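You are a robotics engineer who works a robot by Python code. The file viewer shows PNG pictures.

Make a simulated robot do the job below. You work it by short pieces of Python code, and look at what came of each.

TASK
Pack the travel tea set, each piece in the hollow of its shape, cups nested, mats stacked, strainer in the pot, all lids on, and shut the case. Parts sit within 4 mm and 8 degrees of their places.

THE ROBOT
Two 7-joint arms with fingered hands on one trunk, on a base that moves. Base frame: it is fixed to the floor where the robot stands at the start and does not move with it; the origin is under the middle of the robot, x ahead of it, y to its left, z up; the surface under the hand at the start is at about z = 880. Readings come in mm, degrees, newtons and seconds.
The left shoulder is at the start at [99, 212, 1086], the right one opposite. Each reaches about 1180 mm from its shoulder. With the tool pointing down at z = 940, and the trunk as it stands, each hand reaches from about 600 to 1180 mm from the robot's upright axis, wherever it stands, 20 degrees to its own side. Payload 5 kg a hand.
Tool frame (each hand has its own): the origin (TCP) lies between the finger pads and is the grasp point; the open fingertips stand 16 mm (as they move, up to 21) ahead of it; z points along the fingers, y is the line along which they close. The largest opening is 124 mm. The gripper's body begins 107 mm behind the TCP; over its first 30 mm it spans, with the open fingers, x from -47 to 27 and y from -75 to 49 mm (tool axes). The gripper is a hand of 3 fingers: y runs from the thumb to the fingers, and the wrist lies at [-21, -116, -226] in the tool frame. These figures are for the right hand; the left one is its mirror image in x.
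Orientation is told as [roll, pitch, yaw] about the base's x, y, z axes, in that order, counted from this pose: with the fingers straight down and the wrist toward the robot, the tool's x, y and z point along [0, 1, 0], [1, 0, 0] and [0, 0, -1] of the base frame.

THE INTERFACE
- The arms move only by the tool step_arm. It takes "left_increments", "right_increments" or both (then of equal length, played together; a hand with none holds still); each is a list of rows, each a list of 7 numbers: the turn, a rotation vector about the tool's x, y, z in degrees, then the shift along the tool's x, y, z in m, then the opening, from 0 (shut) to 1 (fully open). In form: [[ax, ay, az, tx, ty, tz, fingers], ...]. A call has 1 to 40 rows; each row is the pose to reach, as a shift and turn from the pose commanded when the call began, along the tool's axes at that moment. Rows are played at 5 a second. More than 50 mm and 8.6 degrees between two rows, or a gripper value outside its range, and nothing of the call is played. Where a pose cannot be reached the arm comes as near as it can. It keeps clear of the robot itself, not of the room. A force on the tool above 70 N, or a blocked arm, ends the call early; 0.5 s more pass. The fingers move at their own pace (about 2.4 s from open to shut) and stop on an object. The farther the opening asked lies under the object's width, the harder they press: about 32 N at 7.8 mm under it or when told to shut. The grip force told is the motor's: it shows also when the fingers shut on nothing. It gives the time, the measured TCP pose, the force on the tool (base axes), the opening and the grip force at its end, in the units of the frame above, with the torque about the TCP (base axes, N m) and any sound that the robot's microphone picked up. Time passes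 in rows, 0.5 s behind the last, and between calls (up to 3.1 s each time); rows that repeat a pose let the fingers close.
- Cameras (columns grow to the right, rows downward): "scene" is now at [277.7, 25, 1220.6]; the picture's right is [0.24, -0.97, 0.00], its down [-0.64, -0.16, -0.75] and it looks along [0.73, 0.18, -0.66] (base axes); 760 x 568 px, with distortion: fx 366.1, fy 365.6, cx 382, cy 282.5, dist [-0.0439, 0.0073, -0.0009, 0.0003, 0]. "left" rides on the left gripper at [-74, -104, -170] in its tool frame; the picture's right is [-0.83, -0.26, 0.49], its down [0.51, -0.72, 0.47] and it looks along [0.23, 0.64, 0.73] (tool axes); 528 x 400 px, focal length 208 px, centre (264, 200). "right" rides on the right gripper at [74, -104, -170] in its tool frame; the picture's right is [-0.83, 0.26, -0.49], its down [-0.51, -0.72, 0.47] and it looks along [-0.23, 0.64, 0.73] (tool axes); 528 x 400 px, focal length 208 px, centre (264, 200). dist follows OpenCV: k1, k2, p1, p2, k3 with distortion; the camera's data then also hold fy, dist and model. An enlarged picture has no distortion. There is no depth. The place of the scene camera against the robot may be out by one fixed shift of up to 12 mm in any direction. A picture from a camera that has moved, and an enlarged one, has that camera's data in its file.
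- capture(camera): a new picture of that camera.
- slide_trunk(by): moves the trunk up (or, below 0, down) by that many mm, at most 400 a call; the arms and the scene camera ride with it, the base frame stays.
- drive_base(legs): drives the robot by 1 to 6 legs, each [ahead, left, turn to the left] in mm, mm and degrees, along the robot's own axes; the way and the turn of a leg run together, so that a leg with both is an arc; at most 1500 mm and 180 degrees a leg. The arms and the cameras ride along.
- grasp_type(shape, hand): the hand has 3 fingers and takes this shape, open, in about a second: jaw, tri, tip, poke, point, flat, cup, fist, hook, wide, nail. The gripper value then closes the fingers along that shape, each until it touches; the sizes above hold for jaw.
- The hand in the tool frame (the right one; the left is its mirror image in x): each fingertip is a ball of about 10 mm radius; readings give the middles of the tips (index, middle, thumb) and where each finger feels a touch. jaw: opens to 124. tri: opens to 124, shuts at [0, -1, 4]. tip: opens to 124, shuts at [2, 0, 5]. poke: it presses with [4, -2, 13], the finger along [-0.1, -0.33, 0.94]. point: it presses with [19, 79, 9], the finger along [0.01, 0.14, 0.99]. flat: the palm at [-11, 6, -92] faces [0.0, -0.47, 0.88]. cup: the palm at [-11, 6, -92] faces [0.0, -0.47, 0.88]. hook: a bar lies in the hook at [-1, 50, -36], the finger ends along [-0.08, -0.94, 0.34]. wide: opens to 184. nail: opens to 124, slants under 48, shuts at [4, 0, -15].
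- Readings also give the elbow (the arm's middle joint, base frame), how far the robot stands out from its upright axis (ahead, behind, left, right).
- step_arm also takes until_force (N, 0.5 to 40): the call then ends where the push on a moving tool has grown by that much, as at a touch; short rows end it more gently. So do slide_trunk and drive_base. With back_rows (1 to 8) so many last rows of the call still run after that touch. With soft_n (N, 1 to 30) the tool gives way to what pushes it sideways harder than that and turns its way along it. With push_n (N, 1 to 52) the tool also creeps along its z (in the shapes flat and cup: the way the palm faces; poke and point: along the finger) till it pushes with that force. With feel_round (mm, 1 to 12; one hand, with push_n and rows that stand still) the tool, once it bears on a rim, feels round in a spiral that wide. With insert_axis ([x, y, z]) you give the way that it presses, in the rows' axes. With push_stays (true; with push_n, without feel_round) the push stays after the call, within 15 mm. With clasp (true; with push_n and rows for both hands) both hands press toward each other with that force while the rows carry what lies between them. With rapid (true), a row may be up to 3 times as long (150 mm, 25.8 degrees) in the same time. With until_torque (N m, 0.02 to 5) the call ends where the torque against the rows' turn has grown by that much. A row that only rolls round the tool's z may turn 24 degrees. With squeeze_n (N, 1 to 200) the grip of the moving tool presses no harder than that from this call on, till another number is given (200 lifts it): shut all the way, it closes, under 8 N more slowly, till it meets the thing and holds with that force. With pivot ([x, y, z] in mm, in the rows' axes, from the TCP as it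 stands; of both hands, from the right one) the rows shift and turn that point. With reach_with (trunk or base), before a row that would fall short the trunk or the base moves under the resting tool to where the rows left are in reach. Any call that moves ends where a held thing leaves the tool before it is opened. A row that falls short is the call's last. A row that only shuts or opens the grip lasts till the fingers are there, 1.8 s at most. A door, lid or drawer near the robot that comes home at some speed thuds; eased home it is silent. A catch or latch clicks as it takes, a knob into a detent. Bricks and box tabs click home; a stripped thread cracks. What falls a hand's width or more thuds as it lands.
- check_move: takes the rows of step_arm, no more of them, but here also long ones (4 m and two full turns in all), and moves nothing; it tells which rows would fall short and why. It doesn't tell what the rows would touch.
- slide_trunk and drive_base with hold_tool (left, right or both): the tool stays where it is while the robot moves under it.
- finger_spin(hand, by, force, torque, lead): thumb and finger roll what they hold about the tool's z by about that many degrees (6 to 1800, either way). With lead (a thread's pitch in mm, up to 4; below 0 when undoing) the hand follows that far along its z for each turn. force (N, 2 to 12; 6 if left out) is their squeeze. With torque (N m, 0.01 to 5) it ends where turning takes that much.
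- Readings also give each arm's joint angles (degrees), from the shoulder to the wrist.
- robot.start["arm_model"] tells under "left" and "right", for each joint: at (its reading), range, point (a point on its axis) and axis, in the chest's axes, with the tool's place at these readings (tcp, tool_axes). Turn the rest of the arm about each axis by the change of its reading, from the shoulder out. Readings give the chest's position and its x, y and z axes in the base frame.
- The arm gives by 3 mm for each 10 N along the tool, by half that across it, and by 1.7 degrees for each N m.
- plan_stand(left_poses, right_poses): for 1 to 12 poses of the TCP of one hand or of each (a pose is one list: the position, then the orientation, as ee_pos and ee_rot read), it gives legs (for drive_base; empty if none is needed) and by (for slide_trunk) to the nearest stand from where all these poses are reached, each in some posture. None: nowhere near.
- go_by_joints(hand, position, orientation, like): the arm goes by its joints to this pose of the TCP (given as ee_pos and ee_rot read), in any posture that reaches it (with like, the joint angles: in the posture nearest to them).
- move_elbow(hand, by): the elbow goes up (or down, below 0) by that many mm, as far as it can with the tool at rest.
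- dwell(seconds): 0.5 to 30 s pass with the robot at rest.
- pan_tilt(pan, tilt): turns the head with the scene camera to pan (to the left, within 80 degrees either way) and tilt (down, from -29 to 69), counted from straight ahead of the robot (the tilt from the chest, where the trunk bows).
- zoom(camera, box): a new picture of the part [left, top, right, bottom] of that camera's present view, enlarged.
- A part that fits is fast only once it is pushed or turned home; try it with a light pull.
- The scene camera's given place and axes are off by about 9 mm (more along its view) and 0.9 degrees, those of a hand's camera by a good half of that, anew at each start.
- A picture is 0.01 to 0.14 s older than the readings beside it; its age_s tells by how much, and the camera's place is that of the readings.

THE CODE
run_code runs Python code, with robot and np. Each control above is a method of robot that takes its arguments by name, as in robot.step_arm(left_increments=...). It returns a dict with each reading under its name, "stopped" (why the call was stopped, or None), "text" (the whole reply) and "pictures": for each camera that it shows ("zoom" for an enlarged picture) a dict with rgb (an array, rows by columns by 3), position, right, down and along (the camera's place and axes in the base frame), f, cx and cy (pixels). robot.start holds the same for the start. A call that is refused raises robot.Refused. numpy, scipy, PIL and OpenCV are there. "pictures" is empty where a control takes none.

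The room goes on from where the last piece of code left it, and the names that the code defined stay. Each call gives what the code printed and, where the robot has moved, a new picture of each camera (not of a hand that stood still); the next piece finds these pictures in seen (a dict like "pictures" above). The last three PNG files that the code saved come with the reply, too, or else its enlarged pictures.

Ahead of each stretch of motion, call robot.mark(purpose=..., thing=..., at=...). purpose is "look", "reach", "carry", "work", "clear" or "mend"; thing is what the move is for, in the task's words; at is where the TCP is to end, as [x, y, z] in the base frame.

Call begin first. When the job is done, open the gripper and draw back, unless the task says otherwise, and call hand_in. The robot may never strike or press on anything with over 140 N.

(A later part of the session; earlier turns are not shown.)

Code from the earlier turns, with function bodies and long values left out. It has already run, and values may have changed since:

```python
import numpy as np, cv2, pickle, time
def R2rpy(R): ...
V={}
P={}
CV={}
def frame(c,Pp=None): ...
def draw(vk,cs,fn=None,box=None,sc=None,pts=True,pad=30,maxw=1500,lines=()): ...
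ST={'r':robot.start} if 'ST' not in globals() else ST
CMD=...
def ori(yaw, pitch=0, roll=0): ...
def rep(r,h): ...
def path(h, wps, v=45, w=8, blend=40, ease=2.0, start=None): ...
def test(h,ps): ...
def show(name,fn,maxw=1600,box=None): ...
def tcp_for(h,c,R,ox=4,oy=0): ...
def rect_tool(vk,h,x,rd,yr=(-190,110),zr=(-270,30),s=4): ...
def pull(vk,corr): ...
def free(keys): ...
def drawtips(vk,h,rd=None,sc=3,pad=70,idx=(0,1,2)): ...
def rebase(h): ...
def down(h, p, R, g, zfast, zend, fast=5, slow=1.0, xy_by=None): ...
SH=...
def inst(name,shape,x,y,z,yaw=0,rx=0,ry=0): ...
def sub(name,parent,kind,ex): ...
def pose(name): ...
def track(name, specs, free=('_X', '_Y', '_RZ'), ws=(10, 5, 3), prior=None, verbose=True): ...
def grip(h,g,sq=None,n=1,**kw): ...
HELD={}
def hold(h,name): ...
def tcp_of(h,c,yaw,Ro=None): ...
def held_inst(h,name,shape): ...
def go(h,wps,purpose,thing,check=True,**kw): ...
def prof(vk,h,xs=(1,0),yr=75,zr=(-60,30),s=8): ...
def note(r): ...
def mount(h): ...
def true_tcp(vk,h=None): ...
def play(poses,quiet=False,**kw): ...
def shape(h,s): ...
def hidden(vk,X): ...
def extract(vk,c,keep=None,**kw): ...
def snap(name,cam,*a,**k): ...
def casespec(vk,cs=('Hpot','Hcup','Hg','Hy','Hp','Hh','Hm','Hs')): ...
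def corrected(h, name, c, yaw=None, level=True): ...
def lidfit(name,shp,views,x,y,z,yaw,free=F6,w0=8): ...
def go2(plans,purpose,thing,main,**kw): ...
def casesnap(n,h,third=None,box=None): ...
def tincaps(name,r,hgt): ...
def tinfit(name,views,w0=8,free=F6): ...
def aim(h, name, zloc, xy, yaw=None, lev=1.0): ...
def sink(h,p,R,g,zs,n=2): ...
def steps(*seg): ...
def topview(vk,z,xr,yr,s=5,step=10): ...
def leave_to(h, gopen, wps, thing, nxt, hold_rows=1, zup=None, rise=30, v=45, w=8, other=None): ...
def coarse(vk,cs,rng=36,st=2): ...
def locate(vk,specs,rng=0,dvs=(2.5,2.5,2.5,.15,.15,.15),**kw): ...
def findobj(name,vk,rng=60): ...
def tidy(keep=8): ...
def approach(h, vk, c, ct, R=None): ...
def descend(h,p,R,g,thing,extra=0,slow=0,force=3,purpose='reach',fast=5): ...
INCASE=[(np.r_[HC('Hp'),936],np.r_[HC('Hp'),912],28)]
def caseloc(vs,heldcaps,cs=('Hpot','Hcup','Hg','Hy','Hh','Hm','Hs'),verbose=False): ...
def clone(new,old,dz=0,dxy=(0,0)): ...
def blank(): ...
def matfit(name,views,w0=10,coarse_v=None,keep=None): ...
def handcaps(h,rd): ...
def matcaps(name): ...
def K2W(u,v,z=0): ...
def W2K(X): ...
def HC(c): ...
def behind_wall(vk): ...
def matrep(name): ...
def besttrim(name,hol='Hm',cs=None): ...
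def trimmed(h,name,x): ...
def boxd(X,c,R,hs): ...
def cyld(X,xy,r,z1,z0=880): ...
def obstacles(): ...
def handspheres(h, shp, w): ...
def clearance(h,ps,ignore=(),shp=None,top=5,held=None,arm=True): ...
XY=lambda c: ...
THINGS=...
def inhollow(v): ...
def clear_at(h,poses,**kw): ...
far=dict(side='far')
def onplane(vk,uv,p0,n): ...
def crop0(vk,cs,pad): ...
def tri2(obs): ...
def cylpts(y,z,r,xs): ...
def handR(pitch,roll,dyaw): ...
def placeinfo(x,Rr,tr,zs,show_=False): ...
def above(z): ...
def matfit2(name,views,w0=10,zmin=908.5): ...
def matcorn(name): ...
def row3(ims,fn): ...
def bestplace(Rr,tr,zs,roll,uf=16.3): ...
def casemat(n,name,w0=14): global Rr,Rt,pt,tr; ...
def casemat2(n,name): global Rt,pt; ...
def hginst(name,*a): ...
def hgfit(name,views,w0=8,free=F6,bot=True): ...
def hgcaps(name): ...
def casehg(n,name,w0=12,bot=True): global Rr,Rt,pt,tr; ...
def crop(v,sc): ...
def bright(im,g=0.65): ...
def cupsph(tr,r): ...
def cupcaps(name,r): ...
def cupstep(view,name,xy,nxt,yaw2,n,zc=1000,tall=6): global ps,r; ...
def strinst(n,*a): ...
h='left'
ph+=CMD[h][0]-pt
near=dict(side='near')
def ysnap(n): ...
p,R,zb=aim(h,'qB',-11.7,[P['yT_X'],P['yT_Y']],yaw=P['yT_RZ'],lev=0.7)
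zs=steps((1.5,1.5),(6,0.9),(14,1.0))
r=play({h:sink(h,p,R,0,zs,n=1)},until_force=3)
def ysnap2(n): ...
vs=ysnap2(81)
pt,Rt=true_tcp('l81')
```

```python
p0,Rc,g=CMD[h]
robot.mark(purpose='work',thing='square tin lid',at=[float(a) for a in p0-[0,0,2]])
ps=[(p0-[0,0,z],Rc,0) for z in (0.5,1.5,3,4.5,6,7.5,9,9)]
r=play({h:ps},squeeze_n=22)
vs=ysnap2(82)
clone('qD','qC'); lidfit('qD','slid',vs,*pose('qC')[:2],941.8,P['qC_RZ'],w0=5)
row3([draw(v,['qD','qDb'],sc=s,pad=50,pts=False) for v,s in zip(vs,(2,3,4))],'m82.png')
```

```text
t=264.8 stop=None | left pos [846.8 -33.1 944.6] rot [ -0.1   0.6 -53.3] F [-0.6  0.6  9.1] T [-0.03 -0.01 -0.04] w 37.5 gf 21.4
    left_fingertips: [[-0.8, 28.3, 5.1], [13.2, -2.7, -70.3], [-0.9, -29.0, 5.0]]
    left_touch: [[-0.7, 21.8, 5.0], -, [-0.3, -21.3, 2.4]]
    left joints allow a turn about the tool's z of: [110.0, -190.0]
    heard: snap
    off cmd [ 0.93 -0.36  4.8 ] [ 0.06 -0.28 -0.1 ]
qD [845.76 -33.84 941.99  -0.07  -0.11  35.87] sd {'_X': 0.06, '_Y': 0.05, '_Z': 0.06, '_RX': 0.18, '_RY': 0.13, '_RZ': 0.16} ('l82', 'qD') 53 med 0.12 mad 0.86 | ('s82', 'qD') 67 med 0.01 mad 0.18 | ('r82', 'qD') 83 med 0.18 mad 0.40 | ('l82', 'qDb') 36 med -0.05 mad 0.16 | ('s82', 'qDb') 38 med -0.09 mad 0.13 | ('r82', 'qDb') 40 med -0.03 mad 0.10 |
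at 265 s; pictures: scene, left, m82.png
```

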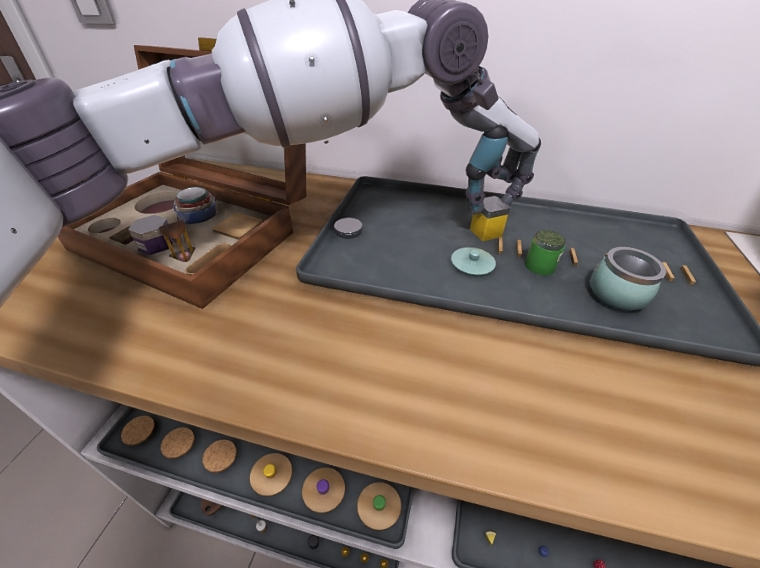

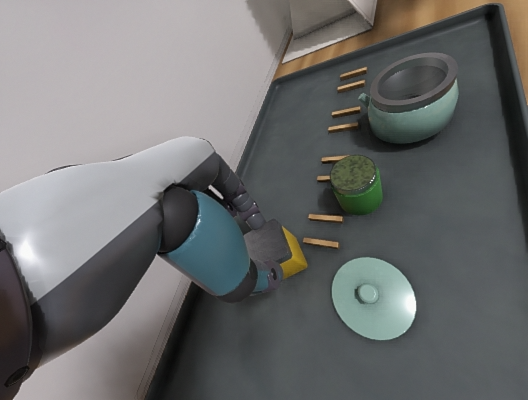

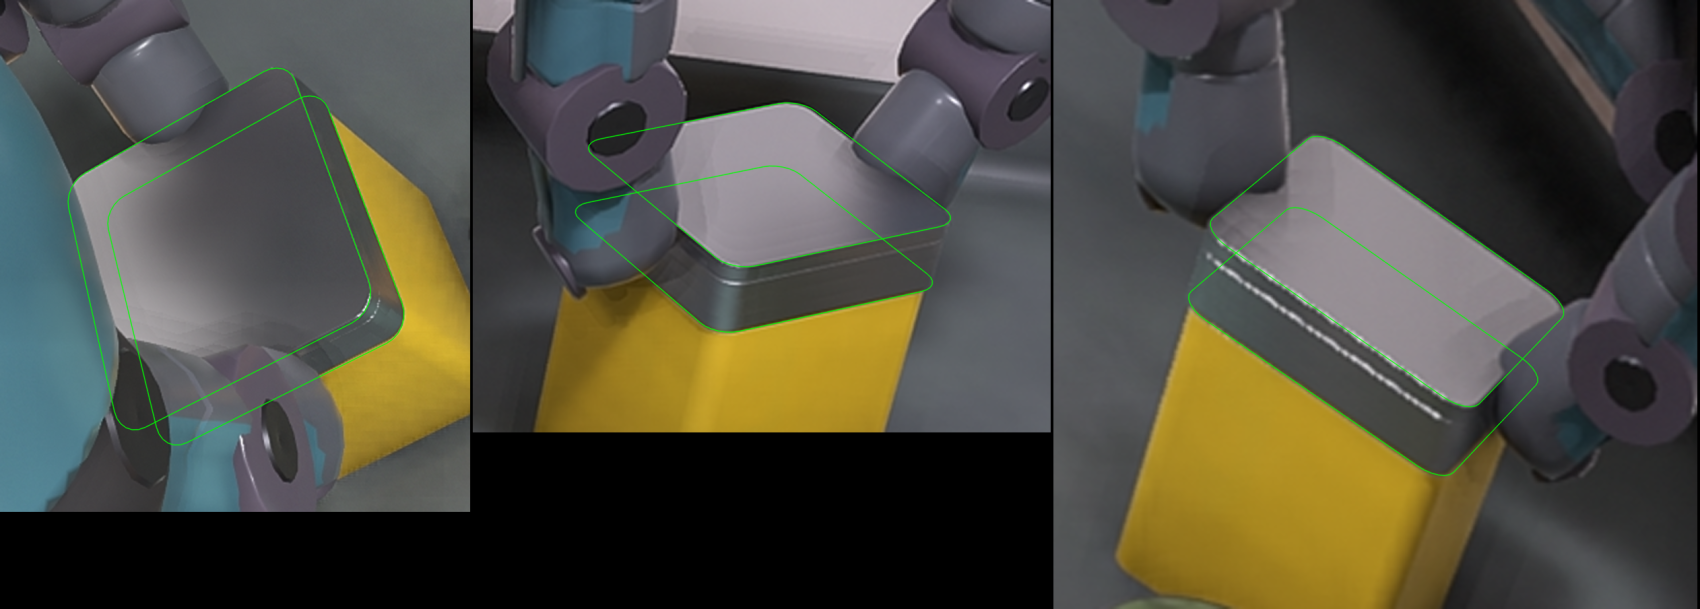

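```python
import inspect
import os,re,glob
os.chdir('/workdir/runs/start0') if os.path.exists('/workdir/runs/start0') else None
src=''
for i in range(1,25):
    fn=f'lib{i}.py'
    if os.path.exists(fn): src+='\n'+open(fn).read()
def getsrc(name):
    ms=list(re.finditer(r'^def %s\(.*?(?=^\S)'%name,src+'\nEND',flags=re.S|re.M))
    return ms[-1].group(0) if ms else None
for f in ['go','path','play','sink','steps','descend','approach','aim','held_inst','tcp_of','casesnap','casespec','note','rep','true_tcp','clearance','snap','inst','sub','clone','pose','frame','track','locate']:
    print(getsrc(f) or (f+' none'))
```

```text
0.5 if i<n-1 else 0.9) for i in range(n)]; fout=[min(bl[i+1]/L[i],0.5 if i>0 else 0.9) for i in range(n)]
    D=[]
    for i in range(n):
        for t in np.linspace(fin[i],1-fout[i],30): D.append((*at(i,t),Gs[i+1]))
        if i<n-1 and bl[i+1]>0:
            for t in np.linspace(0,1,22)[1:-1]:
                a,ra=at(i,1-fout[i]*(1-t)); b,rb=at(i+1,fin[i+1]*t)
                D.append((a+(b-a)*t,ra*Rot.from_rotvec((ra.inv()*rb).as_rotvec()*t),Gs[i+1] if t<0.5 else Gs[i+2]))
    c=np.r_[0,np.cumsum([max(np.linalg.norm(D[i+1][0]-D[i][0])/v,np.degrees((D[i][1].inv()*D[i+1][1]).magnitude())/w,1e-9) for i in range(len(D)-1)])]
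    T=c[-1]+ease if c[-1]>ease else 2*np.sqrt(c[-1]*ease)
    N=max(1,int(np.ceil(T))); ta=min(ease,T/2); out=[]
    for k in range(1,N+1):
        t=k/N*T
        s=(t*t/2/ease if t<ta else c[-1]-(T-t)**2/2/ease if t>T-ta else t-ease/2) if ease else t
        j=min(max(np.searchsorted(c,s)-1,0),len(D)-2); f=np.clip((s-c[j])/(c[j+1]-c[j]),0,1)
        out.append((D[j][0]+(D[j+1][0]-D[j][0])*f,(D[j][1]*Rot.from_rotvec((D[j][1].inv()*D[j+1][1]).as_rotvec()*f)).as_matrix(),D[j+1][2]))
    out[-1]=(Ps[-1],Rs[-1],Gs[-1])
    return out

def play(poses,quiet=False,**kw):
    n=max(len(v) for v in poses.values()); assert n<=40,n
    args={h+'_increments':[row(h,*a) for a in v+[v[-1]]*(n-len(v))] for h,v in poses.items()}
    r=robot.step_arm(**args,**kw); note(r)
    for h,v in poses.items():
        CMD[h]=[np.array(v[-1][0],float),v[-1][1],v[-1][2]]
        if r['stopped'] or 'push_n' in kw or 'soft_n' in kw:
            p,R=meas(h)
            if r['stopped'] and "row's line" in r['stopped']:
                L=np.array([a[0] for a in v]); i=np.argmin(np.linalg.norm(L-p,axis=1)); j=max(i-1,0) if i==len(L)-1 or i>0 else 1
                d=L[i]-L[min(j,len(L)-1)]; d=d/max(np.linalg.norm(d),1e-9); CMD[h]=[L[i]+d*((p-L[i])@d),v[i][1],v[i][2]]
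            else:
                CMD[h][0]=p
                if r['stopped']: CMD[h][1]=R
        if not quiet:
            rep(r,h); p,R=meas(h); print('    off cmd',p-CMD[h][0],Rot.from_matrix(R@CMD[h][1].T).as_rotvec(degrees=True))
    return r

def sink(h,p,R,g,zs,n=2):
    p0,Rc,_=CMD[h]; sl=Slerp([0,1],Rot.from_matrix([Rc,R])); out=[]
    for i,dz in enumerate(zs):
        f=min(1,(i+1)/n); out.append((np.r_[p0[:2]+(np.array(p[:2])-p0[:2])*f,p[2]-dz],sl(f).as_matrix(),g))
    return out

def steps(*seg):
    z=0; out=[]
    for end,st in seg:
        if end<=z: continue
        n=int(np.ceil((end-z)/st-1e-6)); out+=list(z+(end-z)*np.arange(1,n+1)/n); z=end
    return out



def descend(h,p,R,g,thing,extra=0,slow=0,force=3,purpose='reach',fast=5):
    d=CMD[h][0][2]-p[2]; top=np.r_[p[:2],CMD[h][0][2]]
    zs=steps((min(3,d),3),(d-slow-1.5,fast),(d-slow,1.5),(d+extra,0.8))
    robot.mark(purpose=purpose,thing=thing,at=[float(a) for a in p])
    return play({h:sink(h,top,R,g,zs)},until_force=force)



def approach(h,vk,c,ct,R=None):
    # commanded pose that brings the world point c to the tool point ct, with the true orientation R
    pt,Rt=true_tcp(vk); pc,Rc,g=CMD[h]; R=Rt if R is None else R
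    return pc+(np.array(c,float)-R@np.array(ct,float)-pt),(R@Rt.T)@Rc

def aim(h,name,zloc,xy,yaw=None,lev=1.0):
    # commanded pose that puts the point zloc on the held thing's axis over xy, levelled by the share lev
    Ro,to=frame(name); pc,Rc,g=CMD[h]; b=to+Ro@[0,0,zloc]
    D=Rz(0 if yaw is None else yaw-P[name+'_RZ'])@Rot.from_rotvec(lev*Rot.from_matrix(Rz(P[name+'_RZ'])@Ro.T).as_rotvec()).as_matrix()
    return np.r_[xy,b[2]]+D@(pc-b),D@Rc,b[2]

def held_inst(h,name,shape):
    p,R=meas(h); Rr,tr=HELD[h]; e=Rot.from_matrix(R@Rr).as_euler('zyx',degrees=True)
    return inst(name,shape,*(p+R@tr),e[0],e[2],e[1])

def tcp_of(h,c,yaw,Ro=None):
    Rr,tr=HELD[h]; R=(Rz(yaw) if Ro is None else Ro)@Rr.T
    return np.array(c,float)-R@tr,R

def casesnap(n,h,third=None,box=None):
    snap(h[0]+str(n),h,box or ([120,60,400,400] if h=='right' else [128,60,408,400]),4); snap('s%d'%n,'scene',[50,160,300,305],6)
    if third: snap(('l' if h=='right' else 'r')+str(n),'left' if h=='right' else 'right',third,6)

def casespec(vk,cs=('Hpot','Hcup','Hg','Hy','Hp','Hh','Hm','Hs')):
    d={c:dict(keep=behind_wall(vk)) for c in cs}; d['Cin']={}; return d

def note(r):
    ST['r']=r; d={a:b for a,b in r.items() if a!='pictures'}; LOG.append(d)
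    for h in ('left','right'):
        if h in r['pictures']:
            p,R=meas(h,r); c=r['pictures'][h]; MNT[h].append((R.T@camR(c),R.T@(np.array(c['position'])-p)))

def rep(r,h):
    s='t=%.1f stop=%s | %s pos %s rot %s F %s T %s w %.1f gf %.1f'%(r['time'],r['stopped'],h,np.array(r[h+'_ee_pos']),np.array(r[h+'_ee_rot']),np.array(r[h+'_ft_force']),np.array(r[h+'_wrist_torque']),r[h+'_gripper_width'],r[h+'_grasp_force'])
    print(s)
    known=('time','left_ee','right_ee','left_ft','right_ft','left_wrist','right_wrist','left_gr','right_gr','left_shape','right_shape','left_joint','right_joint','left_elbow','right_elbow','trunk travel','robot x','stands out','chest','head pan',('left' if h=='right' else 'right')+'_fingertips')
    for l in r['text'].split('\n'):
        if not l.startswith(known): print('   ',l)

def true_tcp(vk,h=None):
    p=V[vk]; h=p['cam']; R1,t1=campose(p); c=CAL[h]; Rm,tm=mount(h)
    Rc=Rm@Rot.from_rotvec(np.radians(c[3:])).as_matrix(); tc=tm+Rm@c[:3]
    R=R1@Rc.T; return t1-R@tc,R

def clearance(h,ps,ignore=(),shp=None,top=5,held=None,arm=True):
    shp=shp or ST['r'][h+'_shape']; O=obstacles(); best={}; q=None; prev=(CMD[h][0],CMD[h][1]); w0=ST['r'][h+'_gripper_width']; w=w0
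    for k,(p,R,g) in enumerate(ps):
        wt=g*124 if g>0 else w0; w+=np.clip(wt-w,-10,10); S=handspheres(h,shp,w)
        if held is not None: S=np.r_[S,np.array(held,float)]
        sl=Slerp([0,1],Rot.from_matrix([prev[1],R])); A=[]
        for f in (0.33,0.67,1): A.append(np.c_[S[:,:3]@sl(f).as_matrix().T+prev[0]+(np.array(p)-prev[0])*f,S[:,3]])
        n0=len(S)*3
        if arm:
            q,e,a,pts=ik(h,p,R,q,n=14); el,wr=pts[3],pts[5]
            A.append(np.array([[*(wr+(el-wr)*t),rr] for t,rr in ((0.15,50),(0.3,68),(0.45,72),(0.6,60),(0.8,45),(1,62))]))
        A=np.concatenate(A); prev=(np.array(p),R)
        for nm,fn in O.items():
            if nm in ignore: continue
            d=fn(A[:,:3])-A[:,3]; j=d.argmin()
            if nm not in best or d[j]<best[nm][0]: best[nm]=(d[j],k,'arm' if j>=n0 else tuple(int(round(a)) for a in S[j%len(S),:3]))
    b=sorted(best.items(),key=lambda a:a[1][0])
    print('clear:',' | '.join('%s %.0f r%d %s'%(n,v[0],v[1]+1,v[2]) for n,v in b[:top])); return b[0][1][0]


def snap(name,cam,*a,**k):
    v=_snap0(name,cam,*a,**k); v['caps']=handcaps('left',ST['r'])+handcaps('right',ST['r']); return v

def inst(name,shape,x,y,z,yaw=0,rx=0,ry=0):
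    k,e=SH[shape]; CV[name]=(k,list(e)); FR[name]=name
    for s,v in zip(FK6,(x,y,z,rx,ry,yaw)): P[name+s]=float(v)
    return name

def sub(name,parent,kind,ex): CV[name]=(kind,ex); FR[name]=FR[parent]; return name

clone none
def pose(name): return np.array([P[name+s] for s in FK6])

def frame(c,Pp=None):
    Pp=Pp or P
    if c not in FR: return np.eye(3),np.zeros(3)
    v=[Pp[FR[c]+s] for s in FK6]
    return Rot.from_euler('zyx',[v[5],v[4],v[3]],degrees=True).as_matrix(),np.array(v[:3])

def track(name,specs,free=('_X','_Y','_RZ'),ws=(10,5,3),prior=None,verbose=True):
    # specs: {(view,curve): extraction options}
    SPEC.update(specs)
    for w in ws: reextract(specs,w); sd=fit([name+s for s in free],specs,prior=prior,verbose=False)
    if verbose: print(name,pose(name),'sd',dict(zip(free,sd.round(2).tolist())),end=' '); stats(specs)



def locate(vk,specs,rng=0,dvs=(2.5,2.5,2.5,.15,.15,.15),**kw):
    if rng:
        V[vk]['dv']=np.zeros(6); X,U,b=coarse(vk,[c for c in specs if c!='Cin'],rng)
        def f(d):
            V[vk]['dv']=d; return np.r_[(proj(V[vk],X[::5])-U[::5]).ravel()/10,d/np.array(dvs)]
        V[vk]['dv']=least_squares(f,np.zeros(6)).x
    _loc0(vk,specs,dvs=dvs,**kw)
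at 265 s; pictures: none, as the robot has not moved
```

```python
print(getsrc('go')); print(src[src.rfind('def path('):][:900])
print(SH); print(THINGS); print(INCASE); print(HELD); print(CMD)
print([ (k,CV[k]) for k in CV if 'tin' in k or k.startswith('q')])
print({k:round(v,2) for k,v in P.items() if 'ytin' in k or k.startswith('qD') or 'gtin' in k})
print(sorted(os.listdir('.'))[:200])
vs=ysnap2(83)
row3([draw(v,['qD','plid']) if False else V[v]['rgb'] for v in vs],'a.png') if False else None
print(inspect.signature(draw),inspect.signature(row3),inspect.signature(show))
```

```text
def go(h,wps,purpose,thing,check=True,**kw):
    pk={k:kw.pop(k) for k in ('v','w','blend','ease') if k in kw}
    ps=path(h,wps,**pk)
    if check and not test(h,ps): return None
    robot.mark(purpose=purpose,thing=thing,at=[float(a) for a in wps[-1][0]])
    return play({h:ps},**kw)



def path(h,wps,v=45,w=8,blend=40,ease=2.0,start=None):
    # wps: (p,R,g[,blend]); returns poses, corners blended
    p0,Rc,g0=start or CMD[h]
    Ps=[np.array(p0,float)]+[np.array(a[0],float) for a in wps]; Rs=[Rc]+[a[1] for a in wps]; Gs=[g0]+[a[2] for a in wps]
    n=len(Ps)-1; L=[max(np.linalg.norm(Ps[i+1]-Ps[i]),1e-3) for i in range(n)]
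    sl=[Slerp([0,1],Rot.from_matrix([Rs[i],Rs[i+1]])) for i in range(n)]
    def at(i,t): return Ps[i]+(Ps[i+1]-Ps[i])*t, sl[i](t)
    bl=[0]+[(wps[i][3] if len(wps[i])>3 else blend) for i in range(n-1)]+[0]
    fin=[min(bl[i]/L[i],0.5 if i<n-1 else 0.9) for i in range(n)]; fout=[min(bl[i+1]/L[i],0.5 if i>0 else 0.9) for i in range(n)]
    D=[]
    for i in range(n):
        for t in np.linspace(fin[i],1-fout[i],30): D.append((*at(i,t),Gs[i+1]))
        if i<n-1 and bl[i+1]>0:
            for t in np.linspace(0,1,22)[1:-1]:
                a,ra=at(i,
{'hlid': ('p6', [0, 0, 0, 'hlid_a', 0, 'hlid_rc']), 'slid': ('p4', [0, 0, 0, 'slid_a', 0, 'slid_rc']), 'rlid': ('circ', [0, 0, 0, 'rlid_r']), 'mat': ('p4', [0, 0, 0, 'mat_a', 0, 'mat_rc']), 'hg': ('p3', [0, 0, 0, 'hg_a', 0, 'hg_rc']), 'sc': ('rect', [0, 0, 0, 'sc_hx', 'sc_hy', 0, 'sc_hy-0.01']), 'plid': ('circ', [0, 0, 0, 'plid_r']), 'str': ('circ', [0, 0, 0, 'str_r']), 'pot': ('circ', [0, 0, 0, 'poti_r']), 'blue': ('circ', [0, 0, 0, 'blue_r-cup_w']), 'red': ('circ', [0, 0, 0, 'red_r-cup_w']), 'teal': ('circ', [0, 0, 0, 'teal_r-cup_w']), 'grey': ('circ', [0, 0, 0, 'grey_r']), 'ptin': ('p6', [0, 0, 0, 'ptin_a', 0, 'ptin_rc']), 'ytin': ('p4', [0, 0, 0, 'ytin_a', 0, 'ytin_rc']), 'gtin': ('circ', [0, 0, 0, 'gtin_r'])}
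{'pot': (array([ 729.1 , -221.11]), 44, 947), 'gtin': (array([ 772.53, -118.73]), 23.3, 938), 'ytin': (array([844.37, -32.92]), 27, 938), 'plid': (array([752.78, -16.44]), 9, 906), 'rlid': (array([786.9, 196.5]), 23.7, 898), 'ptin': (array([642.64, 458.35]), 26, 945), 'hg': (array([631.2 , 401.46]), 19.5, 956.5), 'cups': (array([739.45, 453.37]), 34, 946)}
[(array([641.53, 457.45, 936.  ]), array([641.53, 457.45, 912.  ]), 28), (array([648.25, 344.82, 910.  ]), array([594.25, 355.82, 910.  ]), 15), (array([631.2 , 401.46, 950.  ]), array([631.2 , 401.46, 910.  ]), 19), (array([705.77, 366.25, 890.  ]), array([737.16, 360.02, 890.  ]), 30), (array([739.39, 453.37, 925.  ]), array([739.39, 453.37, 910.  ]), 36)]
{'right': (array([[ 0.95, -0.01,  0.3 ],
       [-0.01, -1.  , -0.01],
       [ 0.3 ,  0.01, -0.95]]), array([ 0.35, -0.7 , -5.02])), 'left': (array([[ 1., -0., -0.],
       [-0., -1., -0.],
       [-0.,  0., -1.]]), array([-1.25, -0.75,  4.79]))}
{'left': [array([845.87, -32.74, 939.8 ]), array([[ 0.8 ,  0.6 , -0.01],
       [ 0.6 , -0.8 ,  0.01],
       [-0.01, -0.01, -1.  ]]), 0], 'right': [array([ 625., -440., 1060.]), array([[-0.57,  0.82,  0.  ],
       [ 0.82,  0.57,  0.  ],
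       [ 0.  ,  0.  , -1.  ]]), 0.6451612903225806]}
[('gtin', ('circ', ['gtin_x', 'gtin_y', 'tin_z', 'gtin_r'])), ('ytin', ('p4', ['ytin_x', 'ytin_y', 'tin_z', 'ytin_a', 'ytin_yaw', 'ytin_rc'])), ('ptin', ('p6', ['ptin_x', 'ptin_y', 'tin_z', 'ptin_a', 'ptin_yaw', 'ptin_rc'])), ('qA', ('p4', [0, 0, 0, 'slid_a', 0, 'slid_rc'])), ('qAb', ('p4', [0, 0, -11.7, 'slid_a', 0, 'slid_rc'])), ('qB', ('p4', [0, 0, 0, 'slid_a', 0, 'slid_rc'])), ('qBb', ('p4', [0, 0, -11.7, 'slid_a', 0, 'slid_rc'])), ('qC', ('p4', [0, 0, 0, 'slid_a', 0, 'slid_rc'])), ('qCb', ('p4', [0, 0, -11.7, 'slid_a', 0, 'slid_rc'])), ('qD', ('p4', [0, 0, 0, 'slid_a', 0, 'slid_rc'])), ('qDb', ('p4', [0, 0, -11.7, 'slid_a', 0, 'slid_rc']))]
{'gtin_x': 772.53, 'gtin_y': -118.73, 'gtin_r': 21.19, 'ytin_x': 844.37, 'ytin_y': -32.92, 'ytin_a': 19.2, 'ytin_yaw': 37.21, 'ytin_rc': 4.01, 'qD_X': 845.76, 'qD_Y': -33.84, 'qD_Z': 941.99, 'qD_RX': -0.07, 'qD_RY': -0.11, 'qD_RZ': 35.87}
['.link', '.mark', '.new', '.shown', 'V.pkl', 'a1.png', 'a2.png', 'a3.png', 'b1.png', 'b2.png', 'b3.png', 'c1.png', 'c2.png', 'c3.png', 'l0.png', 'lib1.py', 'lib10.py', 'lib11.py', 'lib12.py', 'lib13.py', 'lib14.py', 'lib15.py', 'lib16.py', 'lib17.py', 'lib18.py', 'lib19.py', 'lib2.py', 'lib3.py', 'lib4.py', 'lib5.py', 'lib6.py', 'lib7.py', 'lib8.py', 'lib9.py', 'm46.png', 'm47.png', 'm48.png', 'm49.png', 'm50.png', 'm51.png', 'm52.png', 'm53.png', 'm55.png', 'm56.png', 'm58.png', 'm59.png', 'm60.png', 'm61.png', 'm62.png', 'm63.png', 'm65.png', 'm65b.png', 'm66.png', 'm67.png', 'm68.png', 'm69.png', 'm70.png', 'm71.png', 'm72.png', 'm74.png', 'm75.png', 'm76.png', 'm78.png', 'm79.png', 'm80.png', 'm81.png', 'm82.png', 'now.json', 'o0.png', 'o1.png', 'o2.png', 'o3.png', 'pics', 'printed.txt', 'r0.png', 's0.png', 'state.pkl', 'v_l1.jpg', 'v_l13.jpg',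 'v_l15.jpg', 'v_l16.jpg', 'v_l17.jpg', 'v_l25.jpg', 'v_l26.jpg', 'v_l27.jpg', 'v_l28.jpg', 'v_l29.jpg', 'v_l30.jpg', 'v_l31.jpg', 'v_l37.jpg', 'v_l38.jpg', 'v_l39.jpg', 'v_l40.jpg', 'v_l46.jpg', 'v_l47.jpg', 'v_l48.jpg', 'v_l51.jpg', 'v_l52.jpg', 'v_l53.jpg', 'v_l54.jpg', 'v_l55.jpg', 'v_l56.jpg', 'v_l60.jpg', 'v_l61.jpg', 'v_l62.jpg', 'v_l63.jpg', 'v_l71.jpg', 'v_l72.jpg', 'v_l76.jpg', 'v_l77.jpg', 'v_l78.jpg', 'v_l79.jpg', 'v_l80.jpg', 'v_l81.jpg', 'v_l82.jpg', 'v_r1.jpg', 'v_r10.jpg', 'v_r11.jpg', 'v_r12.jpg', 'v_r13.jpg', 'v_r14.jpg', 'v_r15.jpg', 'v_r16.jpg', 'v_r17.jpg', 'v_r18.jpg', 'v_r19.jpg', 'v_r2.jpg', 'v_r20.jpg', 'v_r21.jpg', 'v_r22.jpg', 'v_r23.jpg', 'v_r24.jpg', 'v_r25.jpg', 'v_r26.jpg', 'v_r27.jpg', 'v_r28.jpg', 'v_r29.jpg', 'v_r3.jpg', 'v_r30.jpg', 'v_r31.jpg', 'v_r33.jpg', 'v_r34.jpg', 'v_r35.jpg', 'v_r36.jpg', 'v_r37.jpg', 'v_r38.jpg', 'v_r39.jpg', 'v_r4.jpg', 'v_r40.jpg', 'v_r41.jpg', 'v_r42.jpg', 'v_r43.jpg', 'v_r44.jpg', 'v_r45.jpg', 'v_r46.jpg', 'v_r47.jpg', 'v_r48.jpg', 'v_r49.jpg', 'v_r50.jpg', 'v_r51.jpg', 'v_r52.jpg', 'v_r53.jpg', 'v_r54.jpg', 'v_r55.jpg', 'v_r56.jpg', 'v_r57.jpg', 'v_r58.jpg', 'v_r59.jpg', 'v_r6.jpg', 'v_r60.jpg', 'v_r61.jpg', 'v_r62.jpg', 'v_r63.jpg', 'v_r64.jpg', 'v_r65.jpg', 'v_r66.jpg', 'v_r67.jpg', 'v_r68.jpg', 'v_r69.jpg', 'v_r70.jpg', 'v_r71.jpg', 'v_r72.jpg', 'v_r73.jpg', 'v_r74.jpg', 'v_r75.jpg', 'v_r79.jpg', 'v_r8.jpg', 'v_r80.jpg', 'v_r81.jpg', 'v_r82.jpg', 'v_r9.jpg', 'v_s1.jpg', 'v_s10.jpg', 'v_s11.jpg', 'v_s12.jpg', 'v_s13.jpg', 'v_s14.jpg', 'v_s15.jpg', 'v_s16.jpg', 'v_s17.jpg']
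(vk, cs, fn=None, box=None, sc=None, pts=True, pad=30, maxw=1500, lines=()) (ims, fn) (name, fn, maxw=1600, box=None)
at 265 s; pictures: 2046_zoom.png, 2047_zoom.png, 2048_zoom.png
```

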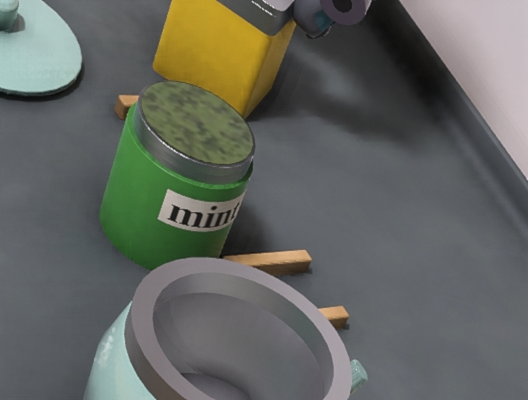

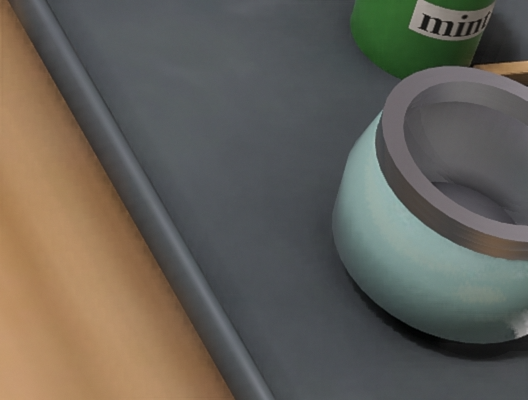

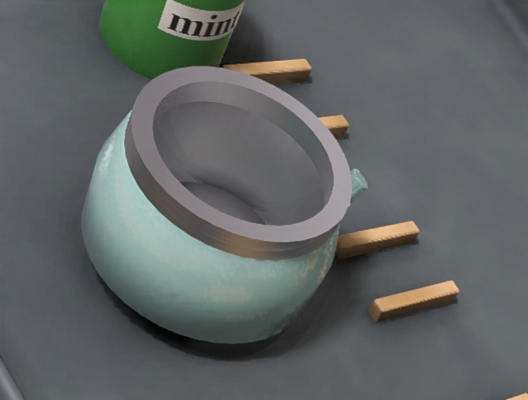

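```python
lidfit('qE','slid',vs[:2],845.76,-33.84,942.0,35.9,w0=4)
row3([draw(v,['qE','qEb'],pad=70,pts=False) for v in vs],'a1.png')
robot.capture(camera='scene'); 
print(getsrc('handspheres')); print(getsrc('obstacles'))
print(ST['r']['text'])
```

```text
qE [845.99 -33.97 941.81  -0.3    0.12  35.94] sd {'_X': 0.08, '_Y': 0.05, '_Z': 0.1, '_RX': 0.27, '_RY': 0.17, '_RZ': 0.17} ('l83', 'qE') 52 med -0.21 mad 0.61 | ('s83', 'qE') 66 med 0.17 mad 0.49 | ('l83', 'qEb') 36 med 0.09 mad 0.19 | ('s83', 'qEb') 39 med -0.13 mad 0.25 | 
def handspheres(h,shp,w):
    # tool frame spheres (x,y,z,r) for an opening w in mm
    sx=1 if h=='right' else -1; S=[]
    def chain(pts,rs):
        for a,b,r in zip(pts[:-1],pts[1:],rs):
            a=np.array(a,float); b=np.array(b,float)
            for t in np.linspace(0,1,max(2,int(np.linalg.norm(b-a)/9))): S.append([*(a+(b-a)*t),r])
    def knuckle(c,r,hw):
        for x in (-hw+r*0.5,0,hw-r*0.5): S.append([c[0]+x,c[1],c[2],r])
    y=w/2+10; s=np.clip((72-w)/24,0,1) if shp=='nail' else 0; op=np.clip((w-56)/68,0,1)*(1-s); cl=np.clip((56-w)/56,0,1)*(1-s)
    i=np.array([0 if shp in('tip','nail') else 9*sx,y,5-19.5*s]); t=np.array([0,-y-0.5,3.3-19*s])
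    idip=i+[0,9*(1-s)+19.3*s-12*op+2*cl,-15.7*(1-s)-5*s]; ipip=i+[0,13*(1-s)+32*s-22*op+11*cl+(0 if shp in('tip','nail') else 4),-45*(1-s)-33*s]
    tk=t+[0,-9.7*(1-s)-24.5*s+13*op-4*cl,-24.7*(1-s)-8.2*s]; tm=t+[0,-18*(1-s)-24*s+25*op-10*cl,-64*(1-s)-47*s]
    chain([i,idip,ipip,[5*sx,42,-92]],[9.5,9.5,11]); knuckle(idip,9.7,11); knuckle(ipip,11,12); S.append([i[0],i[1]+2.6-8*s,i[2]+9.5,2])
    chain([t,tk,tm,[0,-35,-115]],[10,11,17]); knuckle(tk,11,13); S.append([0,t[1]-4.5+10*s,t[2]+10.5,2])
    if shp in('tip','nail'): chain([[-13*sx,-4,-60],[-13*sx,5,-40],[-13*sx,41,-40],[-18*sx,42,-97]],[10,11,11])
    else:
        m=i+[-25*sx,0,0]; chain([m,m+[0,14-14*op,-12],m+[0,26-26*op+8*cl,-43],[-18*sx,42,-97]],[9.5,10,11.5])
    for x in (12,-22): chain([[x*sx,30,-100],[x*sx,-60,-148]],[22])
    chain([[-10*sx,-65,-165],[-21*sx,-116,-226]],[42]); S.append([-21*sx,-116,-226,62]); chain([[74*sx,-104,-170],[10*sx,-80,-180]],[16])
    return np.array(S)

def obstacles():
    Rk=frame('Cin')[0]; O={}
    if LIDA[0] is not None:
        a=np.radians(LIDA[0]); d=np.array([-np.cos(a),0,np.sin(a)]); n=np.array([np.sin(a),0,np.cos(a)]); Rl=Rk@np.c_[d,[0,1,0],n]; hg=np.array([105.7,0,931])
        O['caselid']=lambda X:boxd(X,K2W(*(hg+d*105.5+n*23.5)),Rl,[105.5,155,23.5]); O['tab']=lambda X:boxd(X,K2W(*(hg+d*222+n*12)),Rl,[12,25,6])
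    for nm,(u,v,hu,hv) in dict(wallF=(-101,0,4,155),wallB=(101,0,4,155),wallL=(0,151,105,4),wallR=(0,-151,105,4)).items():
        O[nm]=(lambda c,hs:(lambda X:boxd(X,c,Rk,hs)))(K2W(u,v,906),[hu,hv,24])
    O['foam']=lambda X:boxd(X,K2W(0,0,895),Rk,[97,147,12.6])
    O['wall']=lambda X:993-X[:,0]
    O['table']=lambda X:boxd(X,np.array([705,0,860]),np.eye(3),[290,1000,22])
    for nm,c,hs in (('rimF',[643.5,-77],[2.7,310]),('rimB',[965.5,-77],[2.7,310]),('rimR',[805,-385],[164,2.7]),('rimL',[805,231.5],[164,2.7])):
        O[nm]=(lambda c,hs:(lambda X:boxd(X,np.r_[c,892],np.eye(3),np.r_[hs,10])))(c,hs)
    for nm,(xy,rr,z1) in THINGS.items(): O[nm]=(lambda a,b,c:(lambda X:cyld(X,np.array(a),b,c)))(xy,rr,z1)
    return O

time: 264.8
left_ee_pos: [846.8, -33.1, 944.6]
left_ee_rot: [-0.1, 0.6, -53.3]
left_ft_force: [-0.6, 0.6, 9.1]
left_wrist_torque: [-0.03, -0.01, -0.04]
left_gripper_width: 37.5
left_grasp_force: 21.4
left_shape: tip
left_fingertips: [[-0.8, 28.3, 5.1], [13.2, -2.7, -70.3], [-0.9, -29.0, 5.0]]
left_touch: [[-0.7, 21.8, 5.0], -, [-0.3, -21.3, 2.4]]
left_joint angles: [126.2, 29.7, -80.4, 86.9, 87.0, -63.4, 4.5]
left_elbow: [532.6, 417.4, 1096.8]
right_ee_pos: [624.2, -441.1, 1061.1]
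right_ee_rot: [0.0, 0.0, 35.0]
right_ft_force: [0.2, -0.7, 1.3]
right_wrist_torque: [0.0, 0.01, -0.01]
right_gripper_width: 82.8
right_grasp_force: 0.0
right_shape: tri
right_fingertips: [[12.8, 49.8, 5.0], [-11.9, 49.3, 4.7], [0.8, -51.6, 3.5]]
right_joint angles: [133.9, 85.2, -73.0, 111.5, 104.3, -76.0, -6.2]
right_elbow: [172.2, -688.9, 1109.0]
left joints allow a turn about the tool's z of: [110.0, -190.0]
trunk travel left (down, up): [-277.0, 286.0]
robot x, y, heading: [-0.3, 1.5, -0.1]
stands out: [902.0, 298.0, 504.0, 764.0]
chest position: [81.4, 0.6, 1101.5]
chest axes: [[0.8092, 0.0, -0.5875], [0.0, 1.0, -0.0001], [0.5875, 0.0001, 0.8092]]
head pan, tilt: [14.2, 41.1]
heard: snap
at 265 s; pictures: a1.png
```

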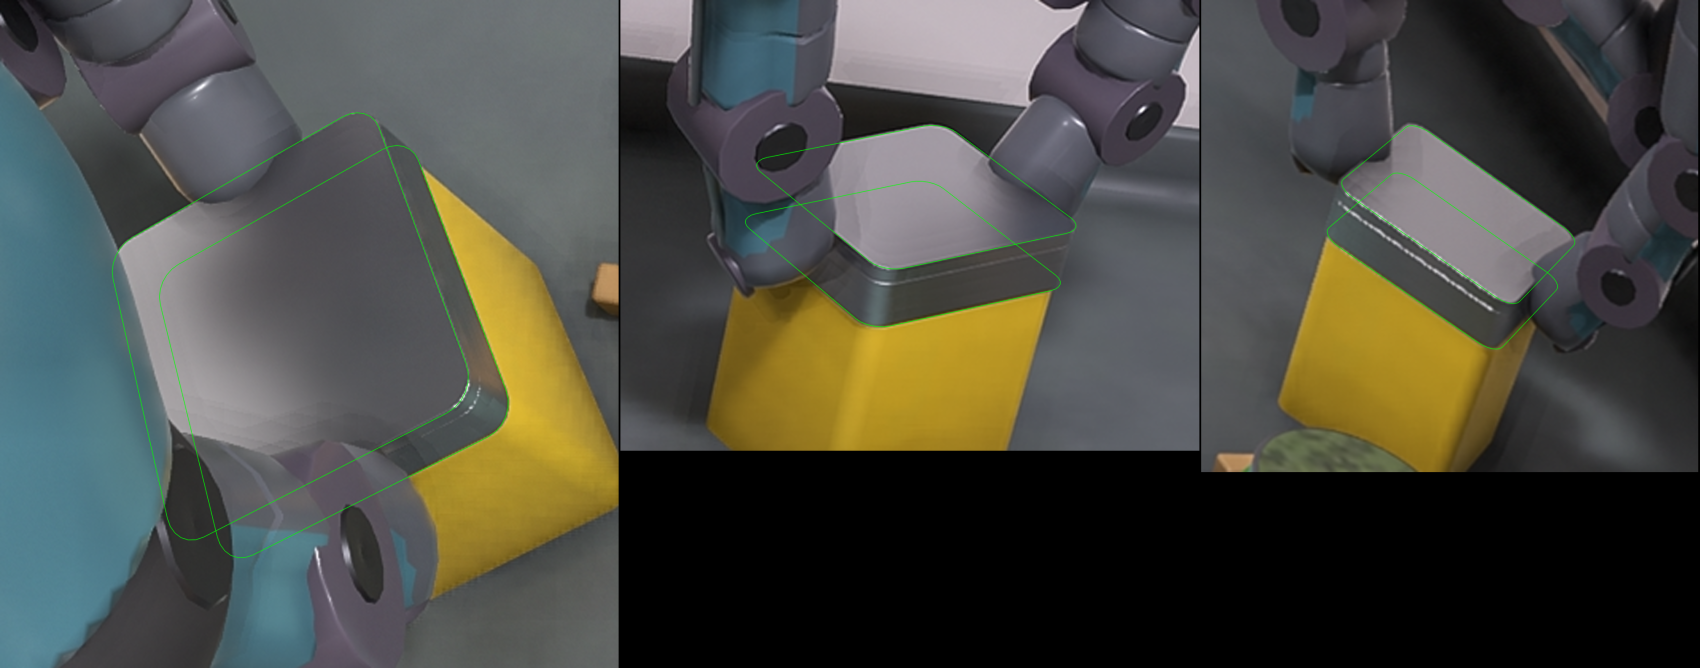

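```python
h='left'
pt,Rt=true_tcp('l83'); print(pt,R2rpy(Rt),R2rpy(CMD[h][1]))
p0,R0_,_=CMD[h]
pg=np.array([845.9,-33.3,927.8]); Rg=ori(-53.8,0,0); g=56/124
ps=[(p0+[0,0,2],R0_,g),(p0+[0,0,2],R0_,g)]+[(p0+(pg-p0)*f,Rg,g) for f in (0.15,0.45,0.75,0.92,1)]
clearance(h,ps,ignore=('ytin',))
robot.mark(purpose='reach',thing='yellow tea tin',at=[float(a) for a in pg])
r=play({h:ps})
r=grip(h,0,14)
```

```text
[846.93 -33.74 944.89] [  0.11   0.68 -53.2 ] [ -0.36   0.71 -53.21]
clear: table 29 r7 (0, 41, 14) | plid 55 r7 (0, -38, 3) | caselid 62 r7 arm | gtin 73 r7 (-6, 47, -11) | hg 81 r7 arm
t=266.5 stop=None | left pos [847.3 -32.  924.3] rot [  0.1   0.1 -53.7] F [0.1 0.4 0. ] T [0.05 0.01 0.  ] w 56.3 gf 0.1
    left_fingertips: [[-0.4, 37.7, 5.0], [13.9, -4.4, -56.4], [0.0, -39.1, 4.2]]
    left joints allow a turn about the tool's z of: [120.0, -190.0]
    off cmd [ 1.4  1.3 -3.5] [ 0.14 -0.02  0.1 ]
t=267.8 stop=None | left pos [847.4 -32.2 924.2] rot [  0.1   0.1 -53.7] F [-0.9 -0.4  0.7] T [-0.01  0.04 -0.01] w 38.0 gf 13.7
    left_mean force: [-0.09, -0.14, 0.22]
    left_fingertips: [[-0.6, 28.1, 5.1], [12.8, -4.1, -61.1], [-0.6, -29.4, 3.2]]
    left_touch: [[0.0, 21.4, 5.0], -, [-0.1, -21.0, 4.3]]
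    right_mean force: [0.11, 0.2, -0.04]
    left joints allow a turn about the tool's z of: [120.0, -190.0]
    off cmd [ 1.5  1.1 -3.6] [ 0.14 -0.02  0.1 ]
at 268 s; pictures: scene, left
```

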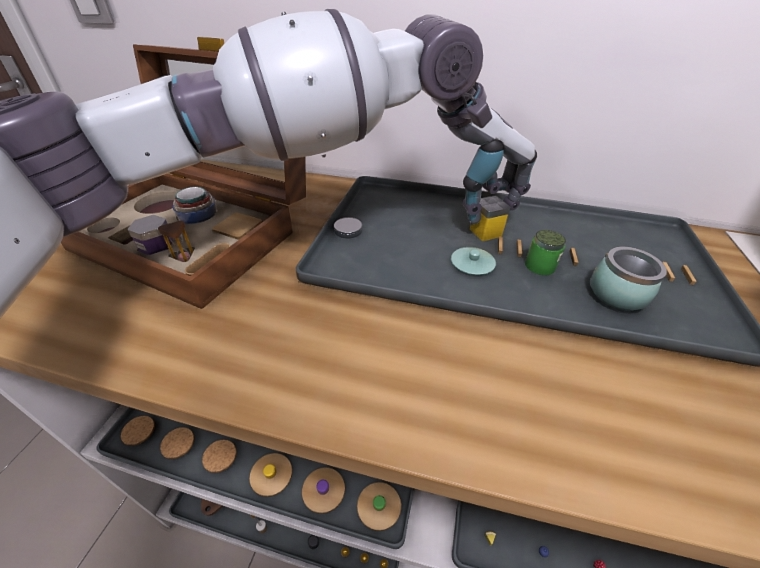

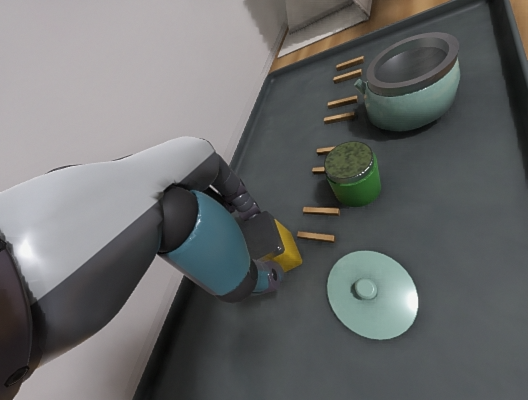

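```python
vs=ysnap2(84)
lidfit('qF','slid',vs[:2],845.99,-33.97,941.8,35.9,w0=6)
pt,Rt=true_tcp('l84'); print(pt,R2rpy(Rt)); Ro,to=frame('qF'); print('lid top in tool',Rt.T@(to-pt))
row3([draw(v,['qF','qFb'],pad=110,pts=False) for v in vs],'a1.png')
print(ST['r']['left_elbow'])
```

```text
qF [845.43 -33.83 941.78  -0.43   0.51  35.09] sd {'_X': 0.08, '_Y': 0.06, '_Z': 0.11, '_RX': 0.26, '_RY': 0.18, '_RZ': 0.17} ('l84', 'qF') 55 med -0.14 mad 0.27 | ('s84', 'qF') 88 med -0.08 mad 0.72 | ('l84', 'qFb') 40 med 0.07 mad 0.17 | ('s84', 'qFb') 42 med -0.08 mad 0.16 | 
[847.02 -33.14 926.08] [  0.3    0.25 -53.72]
lid top in tool [ -1.6   -0.45 -15.71]
[531.8, 420.8, 1084.0]
at 268 s; pictures: a1.png
```

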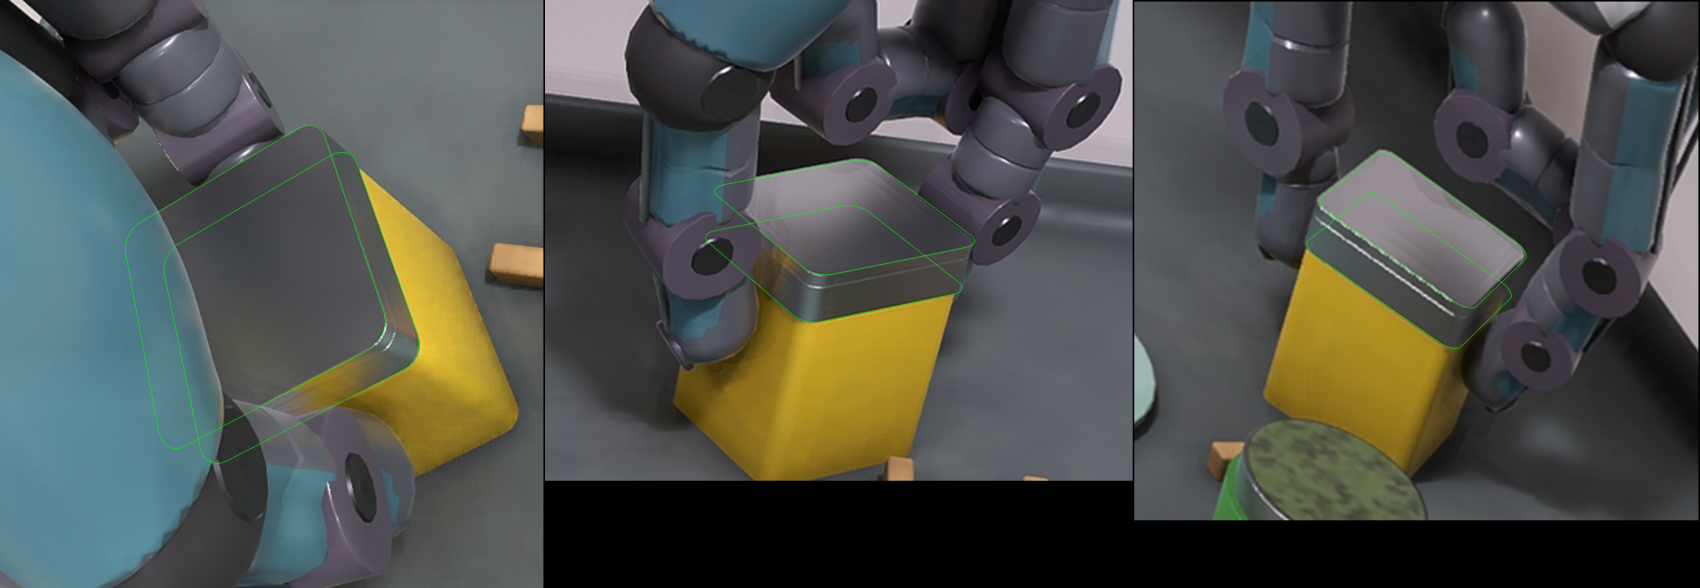

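```python
HELD[h]=(Rt.T@Ro,Rt.T@(to-pt))
THINGS.pop('ytin')
hy=HC('Hy'); print(hy)
ph,Rh=tcp_of(h,np.r_[hy[:2],915+55.8],P['K_RZ']+90); print(ph,R2rpy(Rh))
p0,R0_,_=CMD[h]
held=[[ -1.6+a,-0.5+b,z,14] for a in(-9,9) for b in (-9,9) for z in (-3,12,27)]
wps=[(p0+[0,0,55],R0_,0,30),(np.array([665,230,1025.]),ori(-30),0,110),(np.r_[ph[:2]+[-5,-8],1025],Rh,0,35),(ph,Rh,0)]
ps=path(h,wps); print(len(ps)); clearance(h,ps,held=held,top=9); test(h,ps)
clear_at(h,[(np.r_[ph[:2],928.3],Rh,g) for g in (38/124,48/124)],top=6)
```

```text
[655.09 521.1 ]
[655.77 522.87 955.12] [  0.97   0.29 -10.05]
18
clear: foam 6 r18 (-11, 8, 27) | table 8 r1 (-11, -10, 27) | ptin 14 r17 (-11, 8, 27) | wallF 16 r18 (0, -34, 14) | hg 27 r14 (-11, -10, 27) | cups 34 r18 (-6, 39, -11) | wallR 53 r11 (7, -10, 27) | plid 57 r1 (-11, -10, 27) | gtin 63 r1 (-11, 8, -3)
18 rows: every row is in reach
clear: wallF 3 r2 (0, -34, 3) | foam 4 r2 (0, 37, 14) | cups 26 r2 (-6, 43, -11) | table 30 r2 (0, 37, 14) | ptin 33 r1 (-8, -40, -21) | wallL 79 r2 (6, 43, -11)
at 268 s; pictures: scene
```

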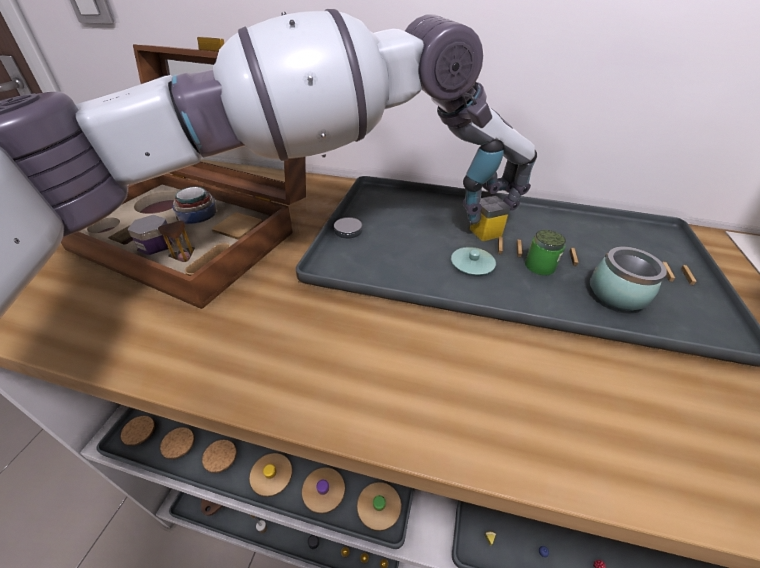

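```python
ph=ph+[0,0,2]
wps=[(p0+[0,0,55],R0_,0,30),(np.array([665,230,1025.]),ori(-30),0,110),(np.r_[ph[:2]+[-2,0],1028],Rh,0,35),(ph,Rh,0)]
r=go(h,wps,'carry','yellow tea tin')
print(r['left_elbow'])
casesnap(85,h)
def heldfit(name,shp,h,views,hgt=55.8,rr=27,cs=('Hpot','Hg','Hy')):
    held_inst(h,name,shp); caseloc(views,tincaps(name,rr,hgt),cs=cs)
heldfit('qG','slid',h,['l85','s85'])
print(pose('qG'))
row3([draw(v,['qG','Hy','Hg','Hpot'],pad=60,pts=False) for v in ['l85','s85']],'a1.png')
```

```text
18 rows: every row is in reach
t=271.9 stop=None | left pos [655.2 524.7 954. ] rot [  1.    0.4 -10. ] F [-0.4 -0.2 -0.8] T [-0.03  0.   -0.03] w 38.0 gf 14.0
    left_fingertips: [[-0.5, 26.8, 5.0], [13.4, -3.1, -69.6], [-0.4, -28.8, 3.1]]
    left_touch: [[-1.4, 20.1, 4.8], -, [0.1, -21.2, 2.7]]
    left joints allow a turn about the tool's z of: [180.0, -150.0]
    off cmd [-0.57  1.83 -3.12] [0.05 0.1  0.05]
[129.6, 689.4, 1098.4]
l85 [-0.18 -0.76 -0.03 -0.03  0.01  0.01] 412 mad 0.11
s85 [-0.17  0.29  0.26  0.05  0.01 -0.01] 649 mad 0.20
[654.54 522.91 969.68   0.05   0.1   78.81]
at 272 s; pictures: scene, left, a1.png
```

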